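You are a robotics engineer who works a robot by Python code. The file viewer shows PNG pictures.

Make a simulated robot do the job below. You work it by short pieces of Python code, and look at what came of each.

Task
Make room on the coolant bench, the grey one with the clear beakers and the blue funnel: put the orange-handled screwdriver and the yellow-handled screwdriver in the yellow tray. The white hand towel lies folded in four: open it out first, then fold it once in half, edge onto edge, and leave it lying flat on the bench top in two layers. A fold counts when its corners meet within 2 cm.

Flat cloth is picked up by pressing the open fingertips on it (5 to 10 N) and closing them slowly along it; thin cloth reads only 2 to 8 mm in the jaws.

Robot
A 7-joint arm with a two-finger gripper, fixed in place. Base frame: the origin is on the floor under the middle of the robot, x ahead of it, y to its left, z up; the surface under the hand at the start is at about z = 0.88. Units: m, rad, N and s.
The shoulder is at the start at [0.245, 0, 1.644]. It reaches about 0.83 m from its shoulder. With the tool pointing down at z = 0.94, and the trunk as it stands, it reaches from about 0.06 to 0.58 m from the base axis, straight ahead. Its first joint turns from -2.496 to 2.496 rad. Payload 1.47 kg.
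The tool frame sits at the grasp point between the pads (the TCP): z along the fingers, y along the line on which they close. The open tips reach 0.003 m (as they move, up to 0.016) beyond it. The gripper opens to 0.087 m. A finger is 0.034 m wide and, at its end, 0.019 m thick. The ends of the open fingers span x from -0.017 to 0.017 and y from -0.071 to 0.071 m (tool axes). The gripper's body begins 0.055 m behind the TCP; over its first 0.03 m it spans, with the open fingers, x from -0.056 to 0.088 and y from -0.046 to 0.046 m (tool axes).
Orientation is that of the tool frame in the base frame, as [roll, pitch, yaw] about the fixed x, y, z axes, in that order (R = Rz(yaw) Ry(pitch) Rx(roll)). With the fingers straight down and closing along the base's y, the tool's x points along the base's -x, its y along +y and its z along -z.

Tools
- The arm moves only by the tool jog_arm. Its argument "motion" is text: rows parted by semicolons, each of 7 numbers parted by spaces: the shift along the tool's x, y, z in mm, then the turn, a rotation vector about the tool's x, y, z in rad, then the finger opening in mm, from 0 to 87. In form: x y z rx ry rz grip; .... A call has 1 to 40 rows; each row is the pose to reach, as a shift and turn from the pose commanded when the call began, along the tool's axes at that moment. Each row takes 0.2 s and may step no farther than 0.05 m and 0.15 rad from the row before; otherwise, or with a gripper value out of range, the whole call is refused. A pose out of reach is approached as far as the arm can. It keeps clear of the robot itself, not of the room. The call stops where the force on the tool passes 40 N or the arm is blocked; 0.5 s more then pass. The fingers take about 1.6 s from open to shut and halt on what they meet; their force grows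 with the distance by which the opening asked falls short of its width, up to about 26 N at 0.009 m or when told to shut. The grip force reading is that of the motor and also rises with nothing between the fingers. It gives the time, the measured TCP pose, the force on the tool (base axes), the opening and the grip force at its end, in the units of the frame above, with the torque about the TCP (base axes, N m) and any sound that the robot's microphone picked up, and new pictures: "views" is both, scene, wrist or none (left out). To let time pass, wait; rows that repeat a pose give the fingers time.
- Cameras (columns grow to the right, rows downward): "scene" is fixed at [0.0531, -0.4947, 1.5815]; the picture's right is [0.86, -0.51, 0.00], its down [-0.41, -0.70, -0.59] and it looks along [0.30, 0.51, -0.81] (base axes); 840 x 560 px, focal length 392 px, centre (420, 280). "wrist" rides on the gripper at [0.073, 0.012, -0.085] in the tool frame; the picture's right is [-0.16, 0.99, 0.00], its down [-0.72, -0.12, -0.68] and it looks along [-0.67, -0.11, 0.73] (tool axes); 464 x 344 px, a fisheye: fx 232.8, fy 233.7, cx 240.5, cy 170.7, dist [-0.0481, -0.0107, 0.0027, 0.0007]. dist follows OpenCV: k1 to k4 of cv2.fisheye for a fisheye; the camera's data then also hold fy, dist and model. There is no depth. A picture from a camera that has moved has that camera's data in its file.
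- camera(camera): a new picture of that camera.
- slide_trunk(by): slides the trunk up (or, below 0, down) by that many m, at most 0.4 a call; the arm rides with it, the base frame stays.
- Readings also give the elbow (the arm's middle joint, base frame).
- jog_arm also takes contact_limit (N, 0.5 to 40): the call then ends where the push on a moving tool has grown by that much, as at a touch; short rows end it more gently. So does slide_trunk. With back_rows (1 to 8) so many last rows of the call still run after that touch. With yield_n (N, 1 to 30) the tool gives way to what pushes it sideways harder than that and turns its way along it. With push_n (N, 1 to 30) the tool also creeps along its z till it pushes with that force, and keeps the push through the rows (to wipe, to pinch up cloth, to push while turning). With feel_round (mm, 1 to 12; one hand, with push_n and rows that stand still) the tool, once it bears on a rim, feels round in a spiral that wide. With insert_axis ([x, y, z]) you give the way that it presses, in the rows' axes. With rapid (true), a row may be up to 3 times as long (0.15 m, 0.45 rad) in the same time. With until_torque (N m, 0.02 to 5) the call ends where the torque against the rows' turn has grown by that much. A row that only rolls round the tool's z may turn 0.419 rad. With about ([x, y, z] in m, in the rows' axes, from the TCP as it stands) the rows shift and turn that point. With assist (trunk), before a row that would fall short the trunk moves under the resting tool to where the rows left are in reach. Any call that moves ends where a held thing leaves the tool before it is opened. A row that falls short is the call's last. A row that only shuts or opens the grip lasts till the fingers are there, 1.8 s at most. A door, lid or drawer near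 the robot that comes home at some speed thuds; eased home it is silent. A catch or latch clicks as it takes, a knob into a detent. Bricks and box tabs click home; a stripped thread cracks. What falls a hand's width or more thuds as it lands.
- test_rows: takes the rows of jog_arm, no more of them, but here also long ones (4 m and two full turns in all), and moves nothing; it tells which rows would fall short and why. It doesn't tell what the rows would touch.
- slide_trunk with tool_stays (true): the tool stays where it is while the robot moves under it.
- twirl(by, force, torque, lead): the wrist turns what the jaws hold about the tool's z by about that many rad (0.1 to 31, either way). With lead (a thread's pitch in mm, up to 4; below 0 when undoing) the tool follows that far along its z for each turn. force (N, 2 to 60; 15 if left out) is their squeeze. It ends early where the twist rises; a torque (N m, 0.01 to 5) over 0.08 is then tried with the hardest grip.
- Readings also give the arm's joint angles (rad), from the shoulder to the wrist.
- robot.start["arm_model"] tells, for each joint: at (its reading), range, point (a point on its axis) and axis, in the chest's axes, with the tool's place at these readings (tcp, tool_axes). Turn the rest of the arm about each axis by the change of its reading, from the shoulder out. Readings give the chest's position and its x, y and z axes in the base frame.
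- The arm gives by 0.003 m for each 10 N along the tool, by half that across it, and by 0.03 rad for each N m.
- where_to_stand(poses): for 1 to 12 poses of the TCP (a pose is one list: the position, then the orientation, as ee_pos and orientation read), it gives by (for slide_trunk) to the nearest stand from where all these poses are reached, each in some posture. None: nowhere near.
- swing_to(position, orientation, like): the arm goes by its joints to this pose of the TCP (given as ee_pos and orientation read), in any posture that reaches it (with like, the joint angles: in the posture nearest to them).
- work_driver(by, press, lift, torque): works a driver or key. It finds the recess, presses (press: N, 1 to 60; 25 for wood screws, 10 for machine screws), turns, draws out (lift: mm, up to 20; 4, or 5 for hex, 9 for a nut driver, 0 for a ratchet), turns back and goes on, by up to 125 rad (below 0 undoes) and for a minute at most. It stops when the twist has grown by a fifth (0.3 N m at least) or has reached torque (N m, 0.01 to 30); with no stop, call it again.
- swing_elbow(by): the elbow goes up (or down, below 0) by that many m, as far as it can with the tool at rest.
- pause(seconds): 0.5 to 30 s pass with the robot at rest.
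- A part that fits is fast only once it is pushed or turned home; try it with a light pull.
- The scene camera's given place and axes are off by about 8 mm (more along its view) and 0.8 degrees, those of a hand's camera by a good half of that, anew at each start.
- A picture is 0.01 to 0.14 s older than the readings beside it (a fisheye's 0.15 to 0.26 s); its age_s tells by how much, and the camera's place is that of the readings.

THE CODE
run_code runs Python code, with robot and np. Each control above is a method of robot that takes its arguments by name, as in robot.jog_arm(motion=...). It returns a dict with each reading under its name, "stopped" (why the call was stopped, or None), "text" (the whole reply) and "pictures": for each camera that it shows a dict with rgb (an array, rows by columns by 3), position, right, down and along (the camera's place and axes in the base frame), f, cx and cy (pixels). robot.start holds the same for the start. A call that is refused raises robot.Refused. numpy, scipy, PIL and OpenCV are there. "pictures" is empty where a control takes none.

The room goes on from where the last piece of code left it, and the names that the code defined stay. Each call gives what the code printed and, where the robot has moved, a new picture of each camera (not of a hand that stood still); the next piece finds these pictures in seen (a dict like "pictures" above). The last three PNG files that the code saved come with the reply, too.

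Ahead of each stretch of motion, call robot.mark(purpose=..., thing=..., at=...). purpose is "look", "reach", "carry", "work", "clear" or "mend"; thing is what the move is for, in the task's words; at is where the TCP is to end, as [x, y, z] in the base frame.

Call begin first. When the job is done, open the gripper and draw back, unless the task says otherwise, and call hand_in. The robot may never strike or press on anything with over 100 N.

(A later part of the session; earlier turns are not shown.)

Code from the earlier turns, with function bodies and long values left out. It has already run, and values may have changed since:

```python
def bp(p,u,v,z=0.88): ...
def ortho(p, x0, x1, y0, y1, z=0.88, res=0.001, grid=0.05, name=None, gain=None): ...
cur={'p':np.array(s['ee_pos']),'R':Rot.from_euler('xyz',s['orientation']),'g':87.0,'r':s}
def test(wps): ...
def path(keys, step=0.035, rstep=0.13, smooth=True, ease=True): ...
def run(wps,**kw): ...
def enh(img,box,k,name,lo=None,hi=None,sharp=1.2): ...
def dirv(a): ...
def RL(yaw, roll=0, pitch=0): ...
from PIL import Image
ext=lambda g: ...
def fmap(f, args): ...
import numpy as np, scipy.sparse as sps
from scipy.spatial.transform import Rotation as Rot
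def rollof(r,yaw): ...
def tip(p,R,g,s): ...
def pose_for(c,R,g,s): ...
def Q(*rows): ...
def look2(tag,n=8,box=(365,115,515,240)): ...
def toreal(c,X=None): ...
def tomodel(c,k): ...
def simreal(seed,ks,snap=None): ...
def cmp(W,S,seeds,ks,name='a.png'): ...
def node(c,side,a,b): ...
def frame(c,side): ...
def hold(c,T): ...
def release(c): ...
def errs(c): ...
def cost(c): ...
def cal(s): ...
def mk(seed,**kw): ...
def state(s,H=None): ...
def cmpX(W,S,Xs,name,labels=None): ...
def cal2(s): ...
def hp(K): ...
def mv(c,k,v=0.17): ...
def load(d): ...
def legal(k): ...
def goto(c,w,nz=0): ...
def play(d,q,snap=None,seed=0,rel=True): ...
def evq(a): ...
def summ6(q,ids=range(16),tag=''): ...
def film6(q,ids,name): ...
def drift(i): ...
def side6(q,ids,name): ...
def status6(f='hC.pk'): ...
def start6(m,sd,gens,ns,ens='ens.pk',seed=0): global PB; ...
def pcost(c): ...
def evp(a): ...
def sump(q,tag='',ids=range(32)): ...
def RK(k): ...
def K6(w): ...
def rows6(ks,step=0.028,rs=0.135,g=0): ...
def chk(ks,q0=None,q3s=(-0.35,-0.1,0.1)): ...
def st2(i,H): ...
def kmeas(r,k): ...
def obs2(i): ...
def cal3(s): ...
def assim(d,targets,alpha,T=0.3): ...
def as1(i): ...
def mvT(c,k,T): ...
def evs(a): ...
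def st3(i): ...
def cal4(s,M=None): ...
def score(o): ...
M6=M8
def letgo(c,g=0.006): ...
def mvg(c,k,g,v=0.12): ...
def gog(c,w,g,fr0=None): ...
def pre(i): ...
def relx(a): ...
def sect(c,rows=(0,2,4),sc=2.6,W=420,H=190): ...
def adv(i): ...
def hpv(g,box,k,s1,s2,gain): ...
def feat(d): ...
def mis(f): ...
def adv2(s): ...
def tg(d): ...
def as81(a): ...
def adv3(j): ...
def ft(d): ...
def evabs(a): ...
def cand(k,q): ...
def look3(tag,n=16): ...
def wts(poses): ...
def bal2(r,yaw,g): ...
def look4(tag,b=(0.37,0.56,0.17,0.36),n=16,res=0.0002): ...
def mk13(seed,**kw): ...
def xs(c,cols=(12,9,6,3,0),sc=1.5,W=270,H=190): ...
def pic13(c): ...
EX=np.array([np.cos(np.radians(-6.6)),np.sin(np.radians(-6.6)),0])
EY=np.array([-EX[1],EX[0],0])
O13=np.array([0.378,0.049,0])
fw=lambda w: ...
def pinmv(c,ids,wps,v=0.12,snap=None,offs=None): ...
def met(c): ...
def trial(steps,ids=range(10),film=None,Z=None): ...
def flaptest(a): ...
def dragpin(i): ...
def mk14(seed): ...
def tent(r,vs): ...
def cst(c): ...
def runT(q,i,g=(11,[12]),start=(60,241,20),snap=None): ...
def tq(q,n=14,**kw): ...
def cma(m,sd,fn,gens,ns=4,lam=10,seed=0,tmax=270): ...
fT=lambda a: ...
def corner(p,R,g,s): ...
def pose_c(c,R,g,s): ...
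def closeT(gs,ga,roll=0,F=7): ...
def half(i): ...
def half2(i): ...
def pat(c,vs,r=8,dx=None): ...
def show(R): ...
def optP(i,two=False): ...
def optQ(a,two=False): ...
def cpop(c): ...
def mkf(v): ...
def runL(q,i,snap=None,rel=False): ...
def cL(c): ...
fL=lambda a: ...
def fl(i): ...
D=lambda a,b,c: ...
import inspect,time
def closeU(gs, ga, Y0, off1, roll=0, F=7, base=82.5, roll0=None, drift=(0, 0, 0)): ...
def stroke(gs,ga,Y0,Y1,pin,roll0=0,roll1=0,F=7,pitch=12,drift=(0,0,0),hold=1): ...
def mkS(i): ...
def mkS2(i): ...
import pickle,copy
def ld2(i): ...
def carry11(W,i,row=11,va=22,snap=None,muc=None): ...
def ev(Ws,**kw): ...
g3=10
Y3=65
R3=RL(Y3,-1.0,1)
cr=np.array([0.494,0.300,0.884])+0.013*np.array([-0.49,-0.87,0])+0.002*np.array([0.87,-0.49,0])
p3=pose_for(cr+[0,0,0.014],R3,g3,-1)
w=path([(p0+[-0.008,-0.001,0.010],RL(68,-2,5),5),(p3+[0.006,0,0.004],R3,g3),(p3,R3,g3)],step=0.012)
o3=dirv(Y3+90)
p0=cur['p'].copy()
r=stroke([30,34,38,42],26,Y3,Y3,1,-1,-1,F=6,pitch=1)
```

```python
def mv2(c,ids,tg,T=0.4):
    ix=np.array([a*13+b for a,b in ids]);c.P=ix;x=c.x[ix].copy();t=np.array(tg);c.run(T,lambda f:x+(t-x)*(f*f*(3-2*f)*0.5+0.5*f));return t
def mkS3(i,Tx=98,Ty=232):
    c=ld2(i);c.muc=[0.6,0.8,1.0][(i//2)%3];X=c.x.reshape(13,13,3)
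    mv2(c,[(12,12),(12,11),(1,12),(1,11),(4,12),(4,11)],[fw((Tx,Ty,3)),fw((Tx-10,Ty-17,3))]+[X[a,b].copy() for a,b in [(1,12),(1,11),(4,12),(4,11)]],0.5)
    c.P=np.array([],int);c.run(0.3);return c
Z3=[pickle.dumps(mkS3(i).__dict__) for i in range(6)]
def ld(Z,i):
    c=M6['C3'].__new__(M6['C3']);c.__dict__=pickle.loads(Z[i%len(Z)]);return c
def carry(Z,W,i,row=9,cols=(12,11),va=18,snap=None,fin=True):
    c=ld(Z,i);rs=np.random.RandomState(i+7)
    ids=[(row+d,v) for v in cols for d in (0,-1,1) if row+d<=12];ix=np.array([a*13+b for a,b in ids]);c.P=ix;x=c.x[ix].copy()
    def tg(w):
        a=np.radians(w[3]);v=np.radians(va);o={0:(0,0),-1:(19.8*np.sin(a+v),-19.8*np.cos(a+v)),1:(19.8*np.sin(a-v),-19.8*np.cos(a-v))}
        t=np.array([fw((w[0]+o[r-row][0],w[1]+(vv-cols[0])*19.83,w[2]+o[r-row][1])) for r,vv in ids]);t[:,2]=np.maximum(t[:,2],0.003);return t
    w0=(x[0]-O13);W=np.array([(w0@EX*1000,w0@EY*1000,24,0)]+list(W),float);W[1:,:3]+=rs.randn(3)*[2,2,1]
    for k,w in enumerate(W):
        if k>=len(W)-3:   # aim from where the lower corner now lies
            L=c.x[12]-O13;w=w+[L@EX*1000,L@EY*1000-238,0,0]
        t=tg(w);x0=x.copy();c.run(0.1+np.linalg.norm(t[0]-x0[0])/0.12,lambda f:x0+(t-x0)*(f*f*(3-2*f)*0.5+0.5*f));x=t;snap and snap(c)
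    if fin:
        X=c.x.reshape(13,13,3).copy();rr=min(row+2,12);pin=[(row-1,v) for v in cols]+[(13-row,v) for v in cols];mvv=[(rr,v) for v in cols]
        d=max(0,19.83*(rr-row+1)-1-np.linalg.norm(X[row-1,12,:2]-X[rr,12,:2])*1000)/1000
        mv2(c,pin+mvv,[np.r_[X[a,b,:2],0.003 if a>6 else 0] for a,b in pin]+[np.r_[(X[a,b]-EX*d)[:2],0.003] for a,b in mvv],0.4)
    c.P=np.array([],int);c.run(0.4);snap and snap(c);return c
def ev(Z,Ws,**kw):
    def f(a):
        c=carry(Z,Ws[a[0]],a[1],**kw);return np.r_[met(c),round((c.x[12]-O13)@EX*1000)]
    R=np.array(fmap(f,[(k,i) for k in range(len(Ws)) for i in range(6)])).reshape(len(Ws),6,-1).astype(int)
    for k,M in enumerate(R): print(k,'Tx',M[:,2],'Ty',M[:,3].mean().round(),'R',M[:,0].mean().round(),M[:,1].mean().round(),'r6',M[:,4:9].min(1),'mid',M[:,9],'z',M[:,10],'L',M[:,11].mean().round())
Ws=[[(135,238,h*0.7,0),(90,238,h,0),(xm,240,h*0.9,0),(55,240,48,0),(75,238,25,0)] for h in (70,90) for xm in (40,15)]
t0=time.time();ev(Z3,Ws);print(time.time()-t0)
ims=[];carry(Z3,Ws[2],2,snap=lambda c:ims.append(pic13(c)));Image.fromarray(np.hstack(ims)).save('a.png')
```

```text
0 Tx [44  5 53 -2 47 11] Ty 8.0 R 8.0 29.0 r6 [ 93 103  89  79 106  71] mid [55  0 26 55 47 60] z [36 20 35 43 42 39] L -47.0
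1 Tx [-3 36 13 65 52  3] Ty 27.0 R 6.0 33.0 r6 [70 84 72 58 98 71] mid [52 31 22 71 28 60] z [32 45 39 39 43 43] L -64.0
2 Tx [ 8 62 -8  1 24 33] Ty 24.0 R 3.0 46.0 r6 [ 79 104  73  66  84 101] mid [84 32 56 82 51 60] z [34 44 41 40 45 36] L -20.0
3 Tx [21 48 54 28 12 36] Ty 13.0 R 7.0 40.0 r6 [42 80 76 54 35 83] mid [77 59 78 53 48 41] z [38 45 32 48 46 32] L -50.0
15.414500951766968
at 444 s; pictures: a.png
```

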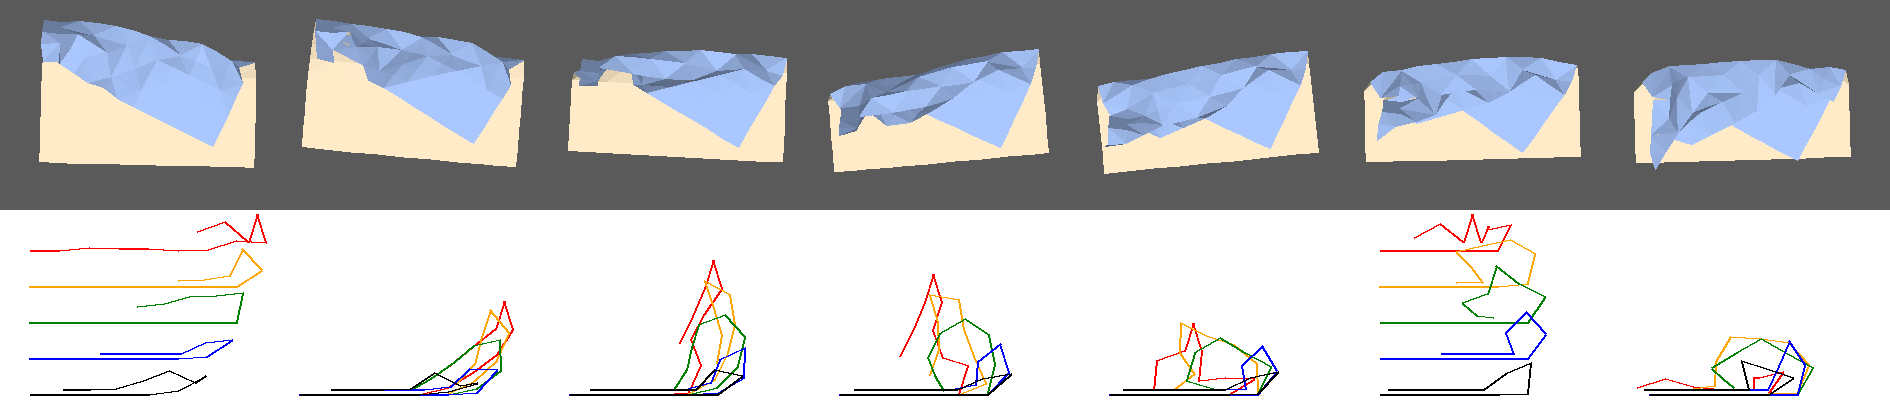

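```python
def dragB(Z,i,W,pin=((1,12),),snap=None,rowT=12):
    c=ld(Z,i);X=c.x.reshape(13,13,3).copy();P=[X[a,b].copy() for a,b in pin]
    for w in W:
        d=np.linalg.norm(fw(w)-c.x[rowT*13+12]);mv2(c,list(pin)+[(rowT,12)],P+[fw(w)],0.1+d/0.12);snap and snap(c)
    c.P=np.array([],int);c.run(0.4);snap and snap(c);return c
def ev2(fn,n):
    def f(a):
        c=fn(*a);return np.r_[met(c),round((c.x[12]-O13)@EX*1000)]
    R=np.array(fmap(f,[(k,i) for k in range(n) for i in range(6)])).reshape(n,6,-1).astype(int)
    for k,M in enumerate(R): print(k,'Tx',M[:,2],'Ty',M[:,3].mean().round(),'R',M[:,0].mean().round(),M[:,1].mean().round(),'r6',M[:,4:9].min(1),'mid',M[:,9],'z',M[:,10],'L',M[:,11].mean().round())
WB=[[(100,262,1),(60,262,1),(25,258,1),(0,255,1)],[(100,275,1),(60,278,1),(25,272,1),(0,262,1)]]
t0=time.time()
ev2(lambda k,i:dragB(Z3,i,WB[k%2],pin=((1,12),) if k<2 else ()),4)
def edge(Z,i,W,v=10,snap=None):
    c=ld(Z,i);rs=np.random.RandomState(i+3);ids=[(r,v+d) for r in (12,11) for d in (0,-1,1)]
    def tg(w):
        a=np.radians(w[3]);u=np.array([np.cos(a),np.sin(a),0]);s=np.array([-np.sin(a),np.cos(a),0])
        t=np.array([fw(np.array(w[:3])+u*19.83*(12-r)+s*6*(vv-v)+[0,0,-18.9*abs(vv-v)]) for r,vv in ids]);t[:,2]=np.maximum(t[:,2],0.003);return t
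    w0=c.x[12*13+v]-O13;W=np.array([(w0@EX*1000,w0@EY*1000,22,-25)]+list(W),float)
    for k,w in enumerate(W):
        if k>=len(W)-2:
            L=c.x[12]-O13;w=w+[L@EX*1000,L@EY*1000-238,0,0]
        t=tg(w);mv2(c,ids,t,0.12+np.linalg.norm(t[0]-c.x[12*13+v])/0.12);snap and snap(c)
    c.P=np.array([],int);c.run(0.4);snap and snap(c);return c
WE=[[(75,205,h*0.8,-20),(40,210,h,-10),(5,208,h*0.7,0),(0,205,24,0)] for h in (35,60,85)]
ev2(lambda k,i:edge(Z3,i,WE[k]),3);print(time.time()-t0)
ims=[];dragB(Z3,2,WB[0],snap=lambda c:ims.append(pic13(c)));i2=[];edge(Z3,2,WE[1],snap=lambda c:i2.append(pic13(c)));Image.fromarray(np.vstack([np.hstack(ims),np.hstack(i2[1:])])).save('a.png')
```

```text
0 Tx [ 2  1  1 10  6  4] Ty -13.0 R -20.0 15.0 r6 [86 85 85 89 95 88] mid [-12 -13 -14   6  -6 -10] z [20 20 20 25 20 20] L -1.0
1 Tx [ 3  1  2 15  7 17] Ty -21.0 R -26.0 25.0 r6 [75 75 74 65 80 66] mid [-18 -20 -20  11 -14   3] z [20 20 20 36 20 30] L -2.0
2 Tx [45 11 26 79 43 48] Ty -12.0 R 11.0 14.0 r6 [119 116 118 119 119 119] mid [34  3 12 50 30 28] z [20 15 19 22 20 20] L -36.0
3 Tx [43  7 32 75 40 67] Ty -13.0 R 8.0 17.0 r6 [119 105 112 119 119 118] mid [31 -2 13 46 27 36] z [20 19 20 21 20 20] L -36.0
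0 Tx [18  8  1 13 53 64] Ty -6.0 R -14.0 19.0 r6 [ 87  80  88  80 115 113] mid [ -2 -18  -6   4  14  23] z [20 20 20 29 35 29] L -89.0
1 Tx [ 2  9  2  1 46 49] Ty 4.0 R -26.0 20.0 r6 [ 86  79  94  86  80 101] mid [ -7 -26  -1  -5 -10  13] z [20 35 22 21 21 29] L -76.0
2 Tx [ 1 17  0  9 76 65] Ty -0.0 R -27.0 27.0 r6 [85 77 81 93 86 92] mid [-13 -26 -14  25   2  18] z [20 32 20 29 28 39] L -97.0
20.628429174423218
at 444 s; pictures: a.png
```

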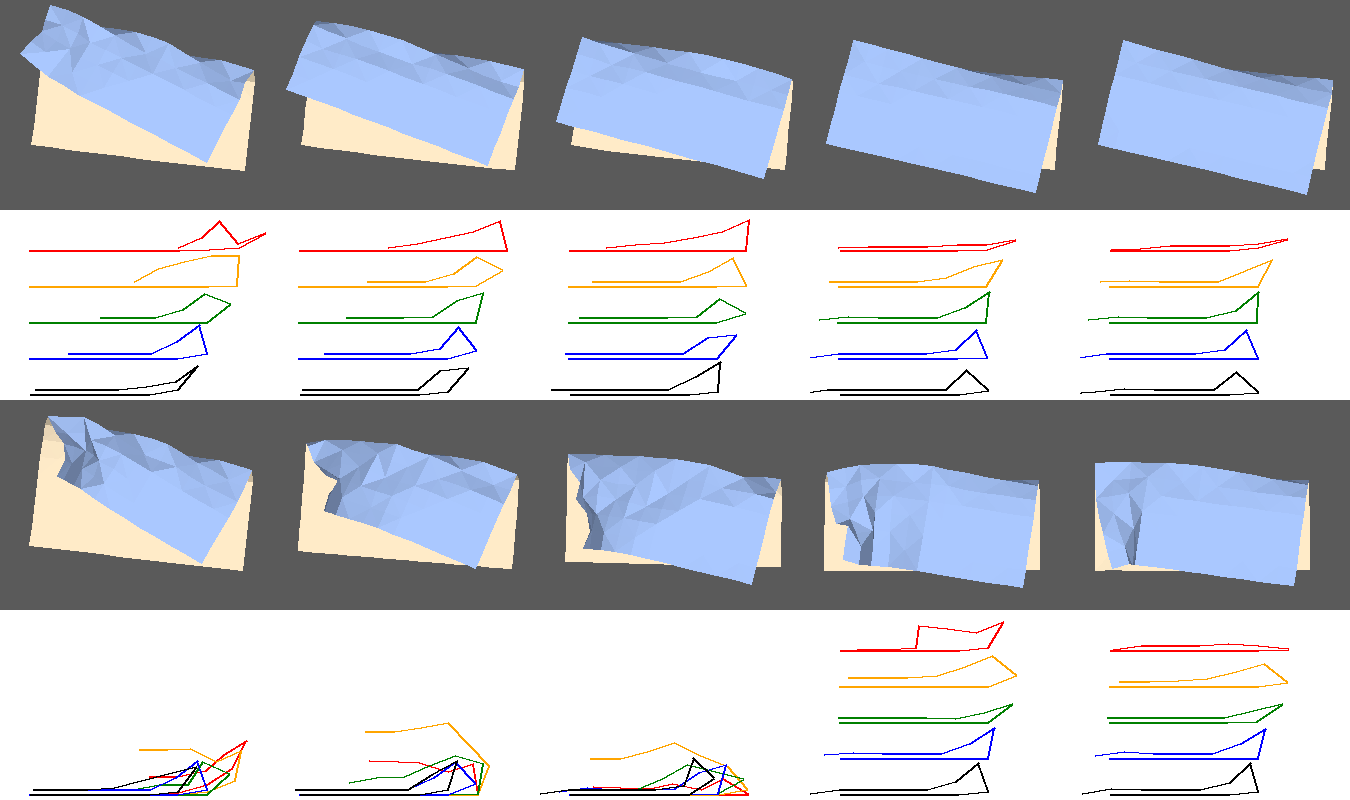

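```python
p0=cur['p'].copy();pH=np.array([0.508,0.247,0.932]);RH=RL(-25,0,0)
w=[(p0+[0,0,0.004],R3,42),(p0+[0,0,0.012],R3,46)]
cur0=dict(cur);cur.update(p=w[-1][0],R=R3,g=46)
w+=path([(p0+[0.004,-0.008,0.036],RL(52,0,0),46),(0.5*(p0+pH)+[0,0,0.022],RL(20,0,0),44),(pH,RH,42)],step=0.02,ease=False)
cur.update(cur0);print(test(w))
robot.mark(purpose='mend',thing='white hand towel',at=list(pH))
r=run(w+[w[-1]])
look4(118,b=(0.40,0.62,0.12,0.34),res=0.0002)
enh(W118['rgb'],(40,0,440,250),3,'a.png',sharp=0.8)
```

```text
every row is in reach
{'stopped': None, 'time': 447.5, 'ee_pos': [0.5088, 0.2486, 0.9293], 'orientation': [3.127, 0.004, 2.708], 'wrist_force': [-0.6, -0.4, 0.1], 'opening': 0.0434, 'gripper_force': 4.0, 'elbow': [0.4366, 0.2194, 1.2784], 'joint angles': [-1.318, 0.447, 0.358, -0.215, 0.302, -0.182, 0.791], 'chest position': [-0.0003, -0.0004, 1.4613]}
['ft_torque: [0.02, -0.03, 0.01]', "joints allow a turn about the tool's z of: [2.094, -4.538]"]
at 447 s; pictures: scene, wrist, b.png, c.png, a.png
```

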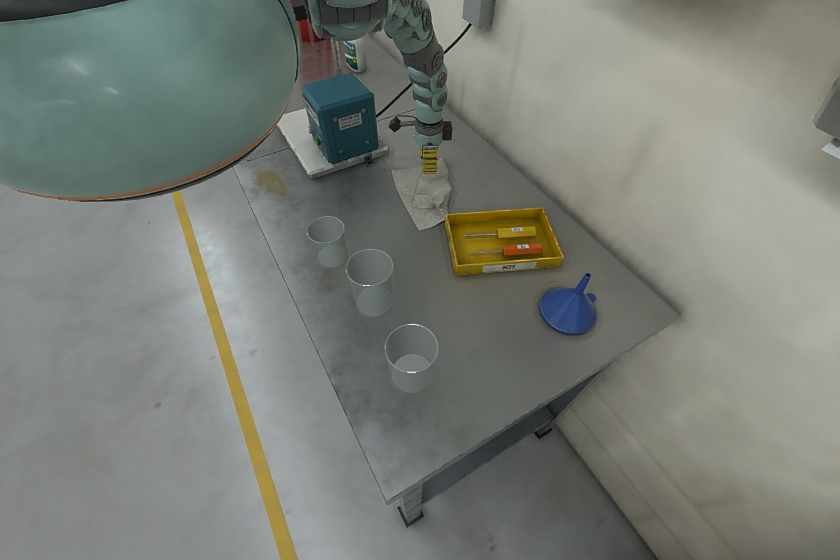

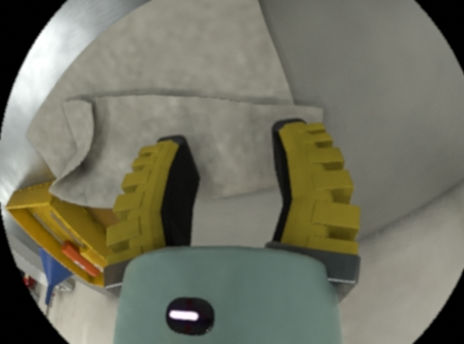

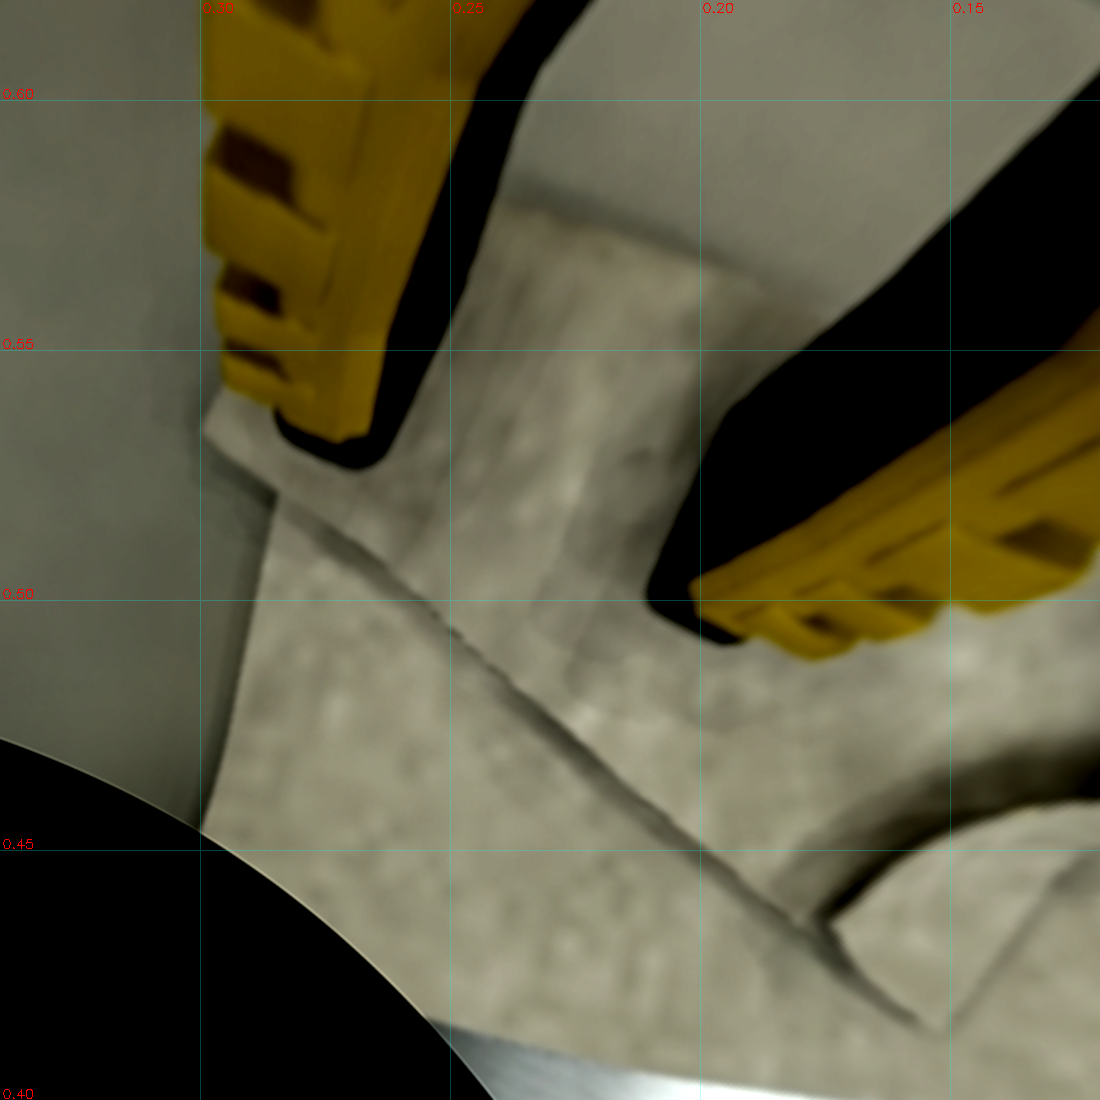

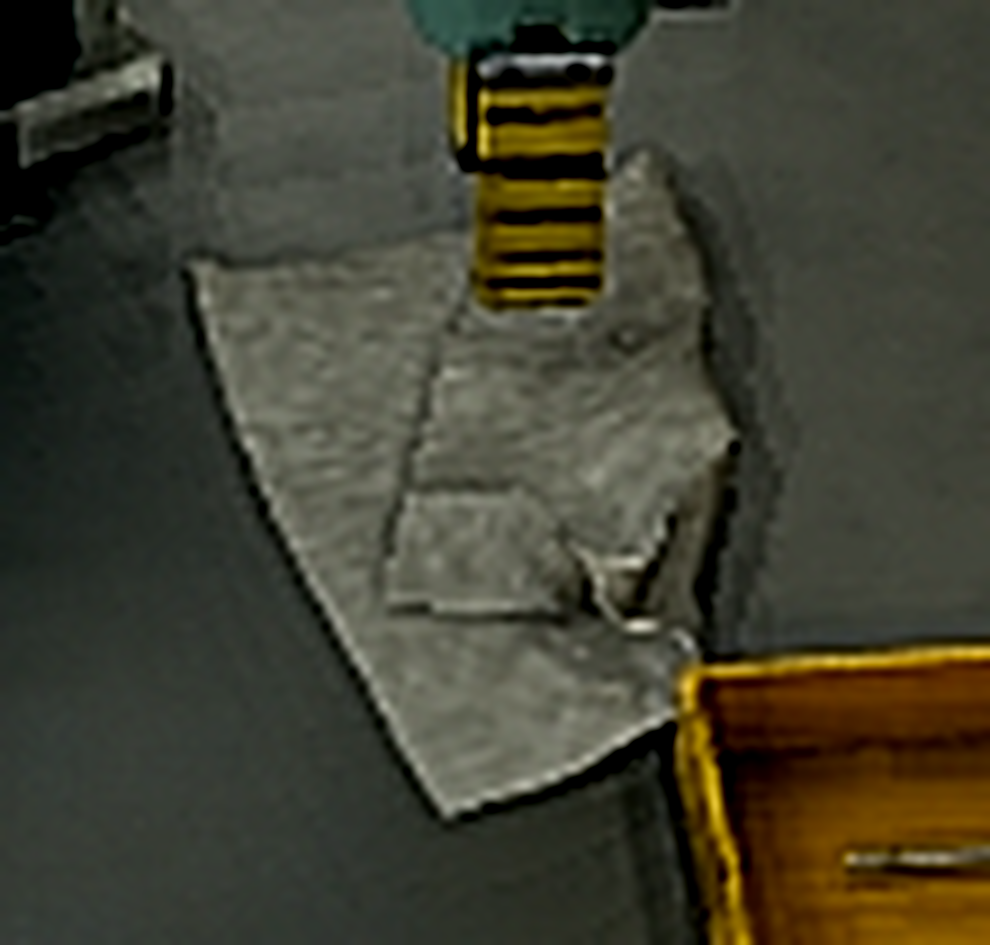

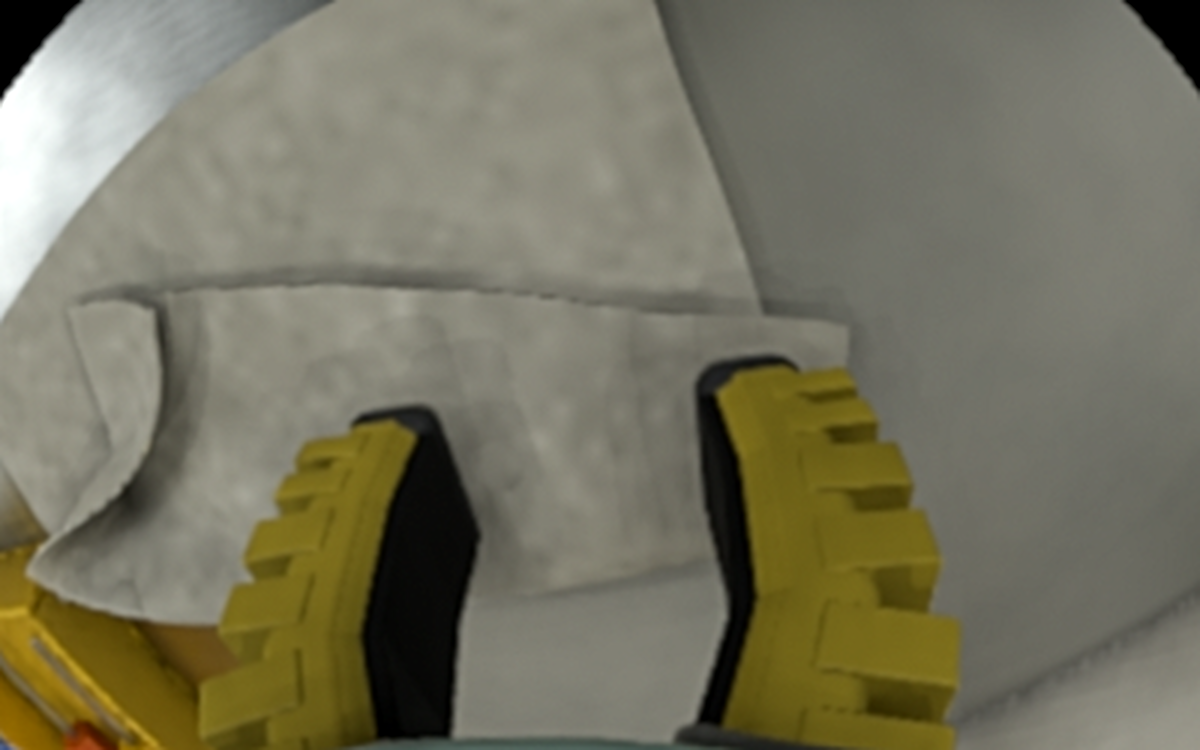

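```python
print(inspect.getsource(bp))
for px in [(331.5,163),(378,150),(326,110),(374,96)]: print(px,bp(S118,px,0.897) if px[1]>140 else bp(S118,px,1.05))
Y4=-51;g4=42;R4=RL(Y4,0,-7)
def cornerF(p,R,g,s): return np.array(p)+R.apply([-0.017,s*(0.0265+1.03*g/1000)/2,ext(g)])
c4=np.array([0.5373,0.2907,0.8835+0.012]);p4=c4-(cornerF([0,0,0],R4,g4,1));print(p4,cornerF(p4,R4,g4,-1))
for q in [(0.10,0.035,-0.085),(0.10,-0.01,-0.085),(0.088,0.046,-0.06),(0.0,0.071,-0.03)]: print((p4+R4.apply(q)).round(3))
enh(S118['rgb'],(290,60,470,200),6,'a.png',lo=10,hi=200,sharp=0.5)
```

```text
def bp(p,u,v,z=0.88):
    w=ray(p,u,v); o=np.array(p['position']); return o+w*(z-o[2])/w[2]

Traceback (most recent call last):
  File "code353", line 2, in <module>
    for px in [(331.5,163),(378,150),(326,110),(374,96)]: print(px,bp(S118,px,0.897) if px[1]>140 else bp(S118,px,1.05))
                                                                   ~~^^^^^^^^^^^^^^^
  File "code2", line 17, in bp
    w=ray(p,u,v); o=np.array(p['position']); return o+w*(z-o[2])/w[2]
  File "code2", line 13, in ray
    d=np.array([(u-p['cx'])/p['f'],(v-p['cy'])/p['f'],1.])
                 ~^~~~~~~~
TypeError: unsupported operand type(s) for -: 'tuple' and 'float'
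at 447 s; pictures: none, as the robot has not moved
```

```python
for px in [(331.5,163),(378,150),(326,110),(374,96)]: print(px,bp(S118,*px,0.897 if px[1]>140 else 1.05))
Y4=-51;g4=42;R4=RL(Y4,0,-7)
def cornerF(p,R,g,s): return np.array(p)+R.apply([-0.017,s*(0.0265+1.03*g/1000)/2,ext(g)])
c4=np.array([0.5373,0.2907,0.8835+0.012]);p4=c4-(cornerF([0,0,0],R4,g4,1));print(p4,cornerF(p4,R4,g4,-1))
for q in [(0.10,0.035,-0.085),(0.10,-0.01,-0.085),(0.088,0.046,-0.06),(0.0,0.071,-0.03)]: print((p4+R4.apply(q)).round(3))
enh(S118['rgb'],(290,60,470,200),6,'a.png',lo=10,hi=200,sharp=0.5)
```

```text
(331.5, 163) [0.2970604  0.40051112 0.897     ]
(378, 150) [0.43371639 0.38770511 0.897     ]
(326, 110) [0.31115801 0.39701691 1.05      ]
(374, 96) [0.44090708 0.39508469 1.05      ]
[0.50069454 0.2804791  0.91206752] [0.4830863  0.24679861 0.8955    ]
[0.472 0.372 1.009]
[0.437 0.343 1.009]
[0.486 0.372 0.982]
[0.558 0.322 0.942]
at 447 s; pictures: a.png
```

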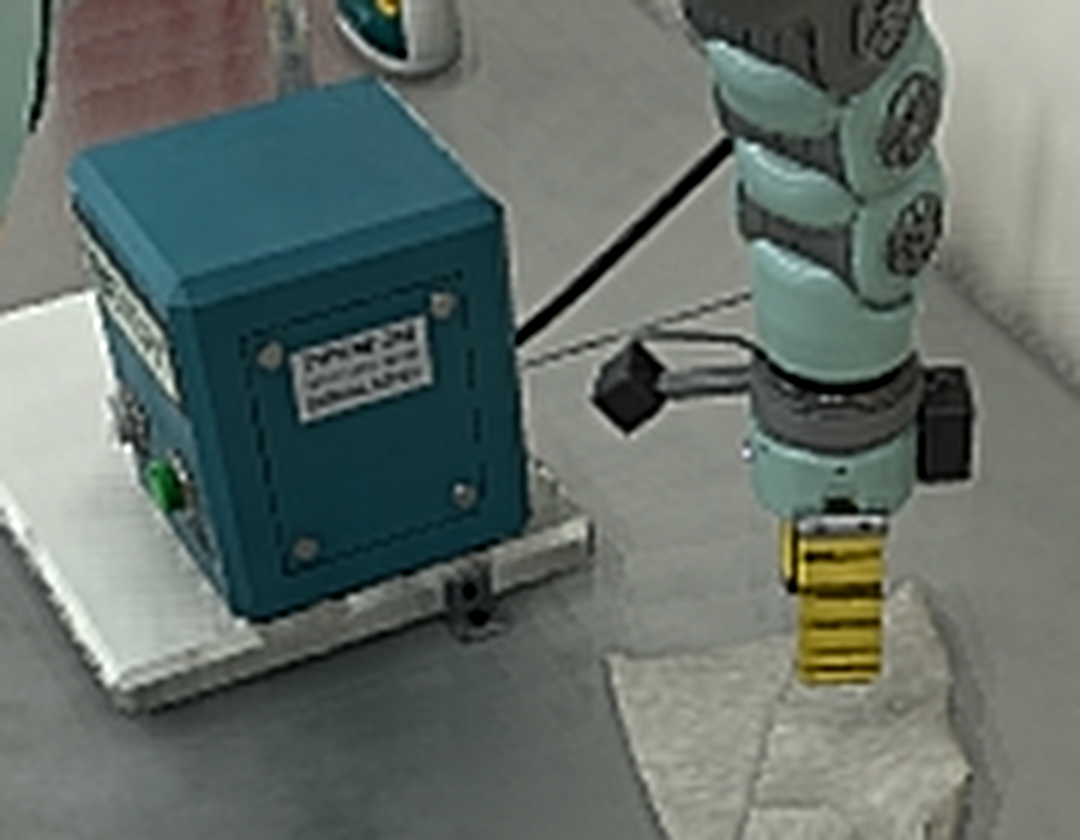

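```python
w=path([(0.5*(cur['p']+p4)+[0,0,0.004],RL(-40,0,-4),g4),(p4,R4,g4)],step=0.012);print(test(w))
robot.mark(purpose='reach',thing='white hand towel',at=[round(float(v),3) for v in p4-[0,0,0.012]])
r=run(w+[w[-1]])
Rm=Rot.from_euler('xyz',r['orientation']);print(cornerF(r['ee_pos'],Rm,r['opening']*1000,-1),cornerF(r['ee_pos'],Rm,r['opening']*1000,1))
look4(119,b=(0.44,0.60,0.19,0.34),res=0.00015)
enh(W119['rgb'],(100,40,400,230),4,'a.png',sharp=0.8)
```

```text
every row is in reach
{'stopped': None, 'time': 449.1, 'ee_pos': [0.5005, 0.2812, 0.91], 'orientation': [3.131, -0.117, 2.254], 'wrist_force': [-0.2, 1.0, 0.4], 'opening': 0.0434, 'gripper_force': 4.2, 'elbow': [0.4286, 0.213, 1.2495], 'joint angles': [-1.25, 0.384, 0.278, -0.129, 0.508, -0.246, 1.237], 'chest position': [-0.0003, -0.0004, 1.4613]}
['ft_torque: [-0.01, 0.04, -0.03]', "joints allow a turn about the tool's z of: [1.745, -4.538]"]
[0.48257866 0.24706706 0.89333734] [0.53785216 0.29194472 0.89408639]
at 449 s; pictures: scene, wrist, b.png, c.png, a.png
```

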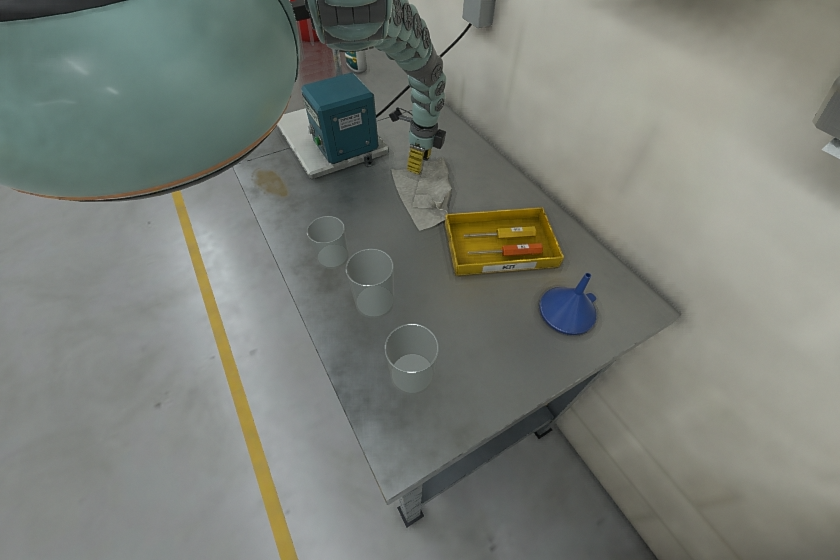

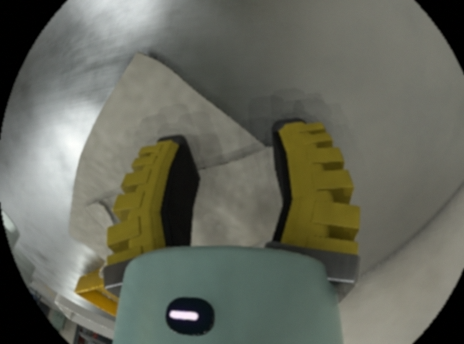

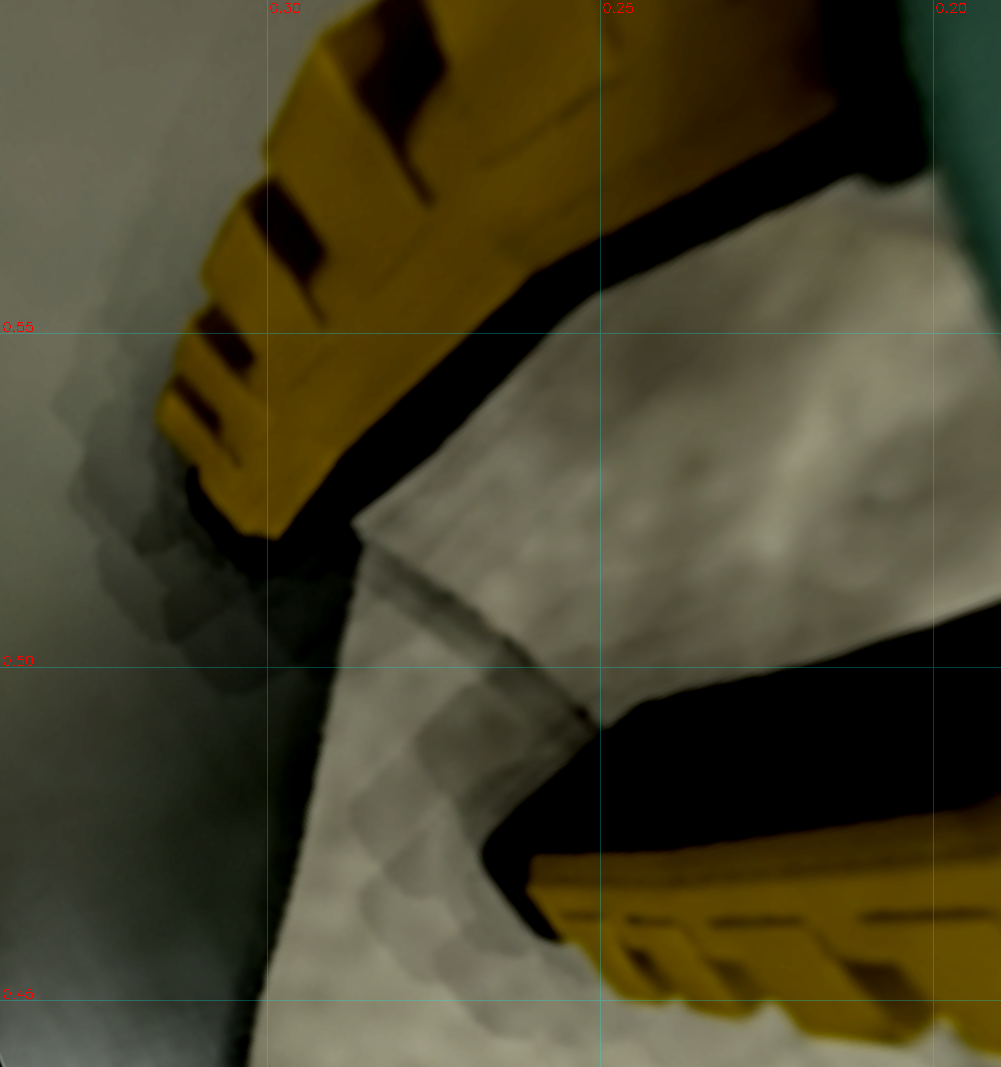

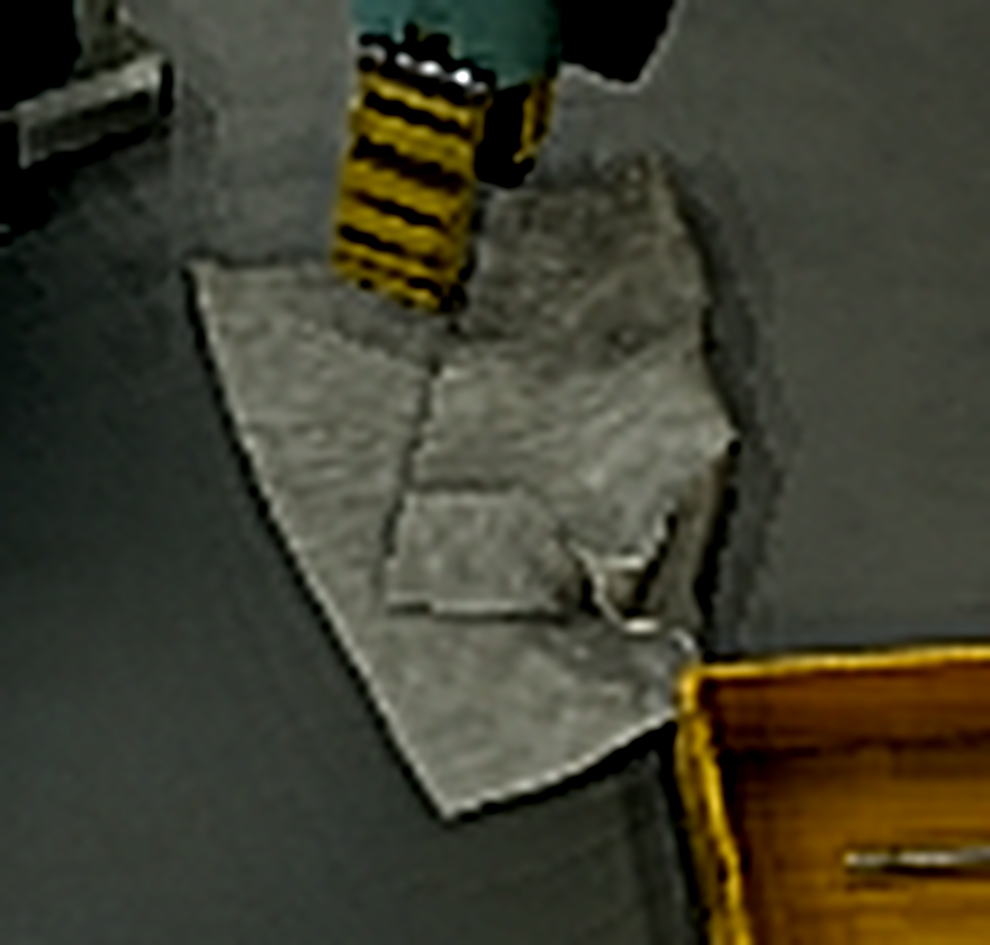

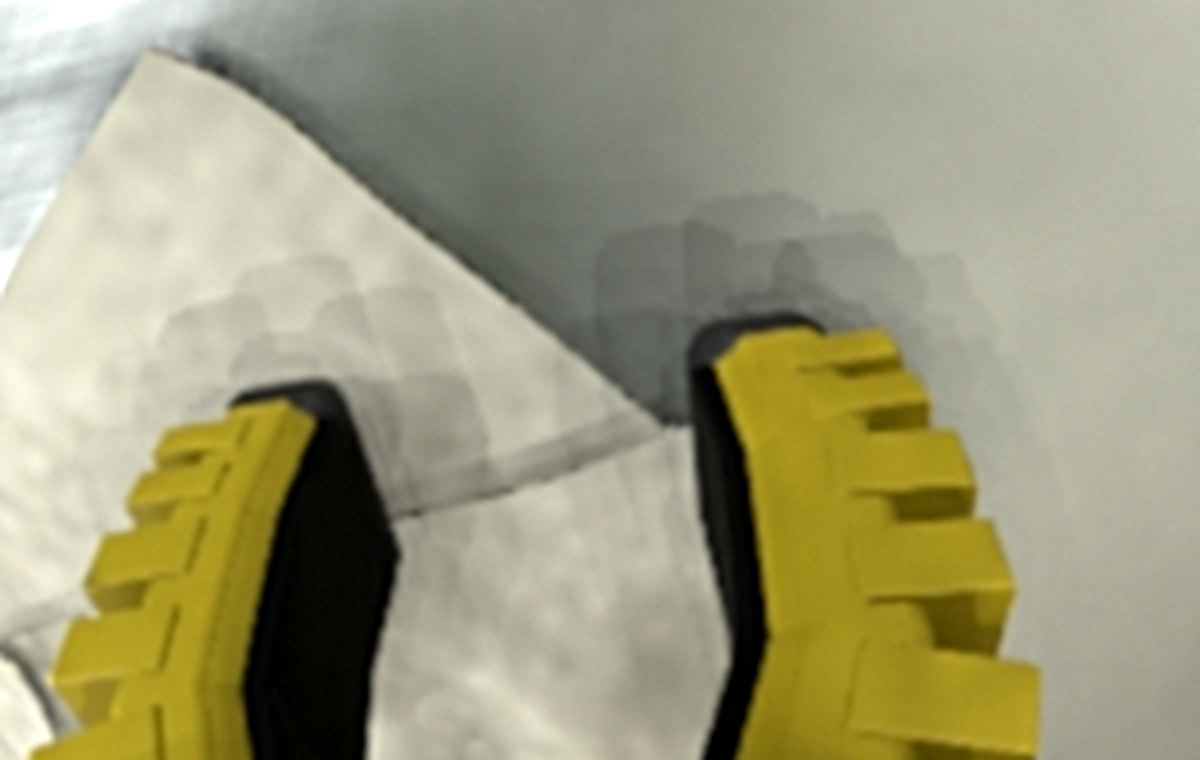

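```python
robot.mark(purpose='mend',thing='white hand towel',at=[0.508,0.287,0.898])
p0=cur['p'].copy()
r=run([(p0+[0,-0.0005,-d],R4,g4) for d in (0.003,0.006,0.009,0.012,0.015,0.018)],contact_limit=4)
print(bal2(r,Y4,g4))
r=run([(cur['p'],R4,g4)]*2,push_n=6);print(bal2(r,Y4,g4),rollof(r,Y4))
cur['R']=R4
r=stroke([46,50,54,58,62],g4,Y4,Y4,-1,0,0,F=6,pitch=-7)
look4(120,b=(0.44,0.60,0.19,0.34),res=0.00015)
enh(W120['rgb'],(100,40,400,230),4,'a.png',sharp=0.8)
```

```text
{'stopped': "stopped in row 6: the force on the tool changed by as much as was asked; the commanded pose now lies on the row's line, as far along as the tool got", 'time': 450.8, 'ee_pos': [0.5011, 0.2802, 0.8977], 'orientation': [3.131, -0.117, 2.254], 'wrist_force': [0.0, -0.8, 1.4], 'opening': 0.0434, 'gripper_force': 4.7, 'elbow': [0.4278, 0.2051, 1.2339], 'joint angles': [-1.225, 0.349, 0.251, -0.087, 0.511, -0.267, 1.3], 'chest position': [-0.0002, -0.0004, 1.4612]}
['ft_torque: [0.0, 0.02, -0.05]', "joints allow a turn about the tool's z of: [1.571, -4.538]", "stopped in row 6: the force on the tool changed by as much as was asked; the commanded pose now lies on the row's line, as far along as the tool got"]
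(np.float64(1.4), np.float64(-5.9), np.float64(-0.5), 'half span', 34.9)
{'stopped': None, 'time': 451.6, 'ee_pos': [0.5006, 0.2804, 0.898], 'orientation': [3.139, -0.121, 2.257], 'wrist_force': [-0.3, 0.7, 6.7], 'opening': 0.044, 'gripper_force': 5.0, 'elbow': [0.4271, 0.2019, 1.2259], 'joint angles': [-1.213, 0.337, 0.244, -0.066, 0.504, -0.283, 1.332], 'chest position': [-0.0, -0.0003, 1.4614]}
['ft_torque: [-0.04, -0.07, -0.02]', "joints allow a turn about the tool's z of: [1.571, -4.538]"]
(np.float64(6.7), np.float64(3.9), np.float64(0.2), 'half span', 34.9) (np.float64(0.11033390310969628), np.float64(-6.916576493010187))
{'stopped': None, 'time': 453.2, 'ee_pos': [0.5091, 0.2879, 0.8959], 'orientation': [3.139, -0.128, 2.255], 'wrist_force': [-0.1, -1.5, 7.3], 'opening': 0.0647, 'gripper_force': 4.6, 'elbow': [0.4342, 0.1886, 1.2135], 'joint angles': [-0.977, 0.309, 0.12, 0.002, 0.335, -0.321, 1.475], 'chest position': [-0.0, -0.0003, 1.4613]}
['ft_torque: [0.03, -0.1, -0.02]', "joints allow a turn about the tool's z of: [1.396, -4.538]"]
(np.float64(7.3), np.float64(14.7), np.float64(-1.0), 'half span', 45.2) (np.float64(0.12276390067424472), np.float64(-7.31430349267025))
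at 453 s; pictures: scene, wrist, b.png, c.png, a.png
```

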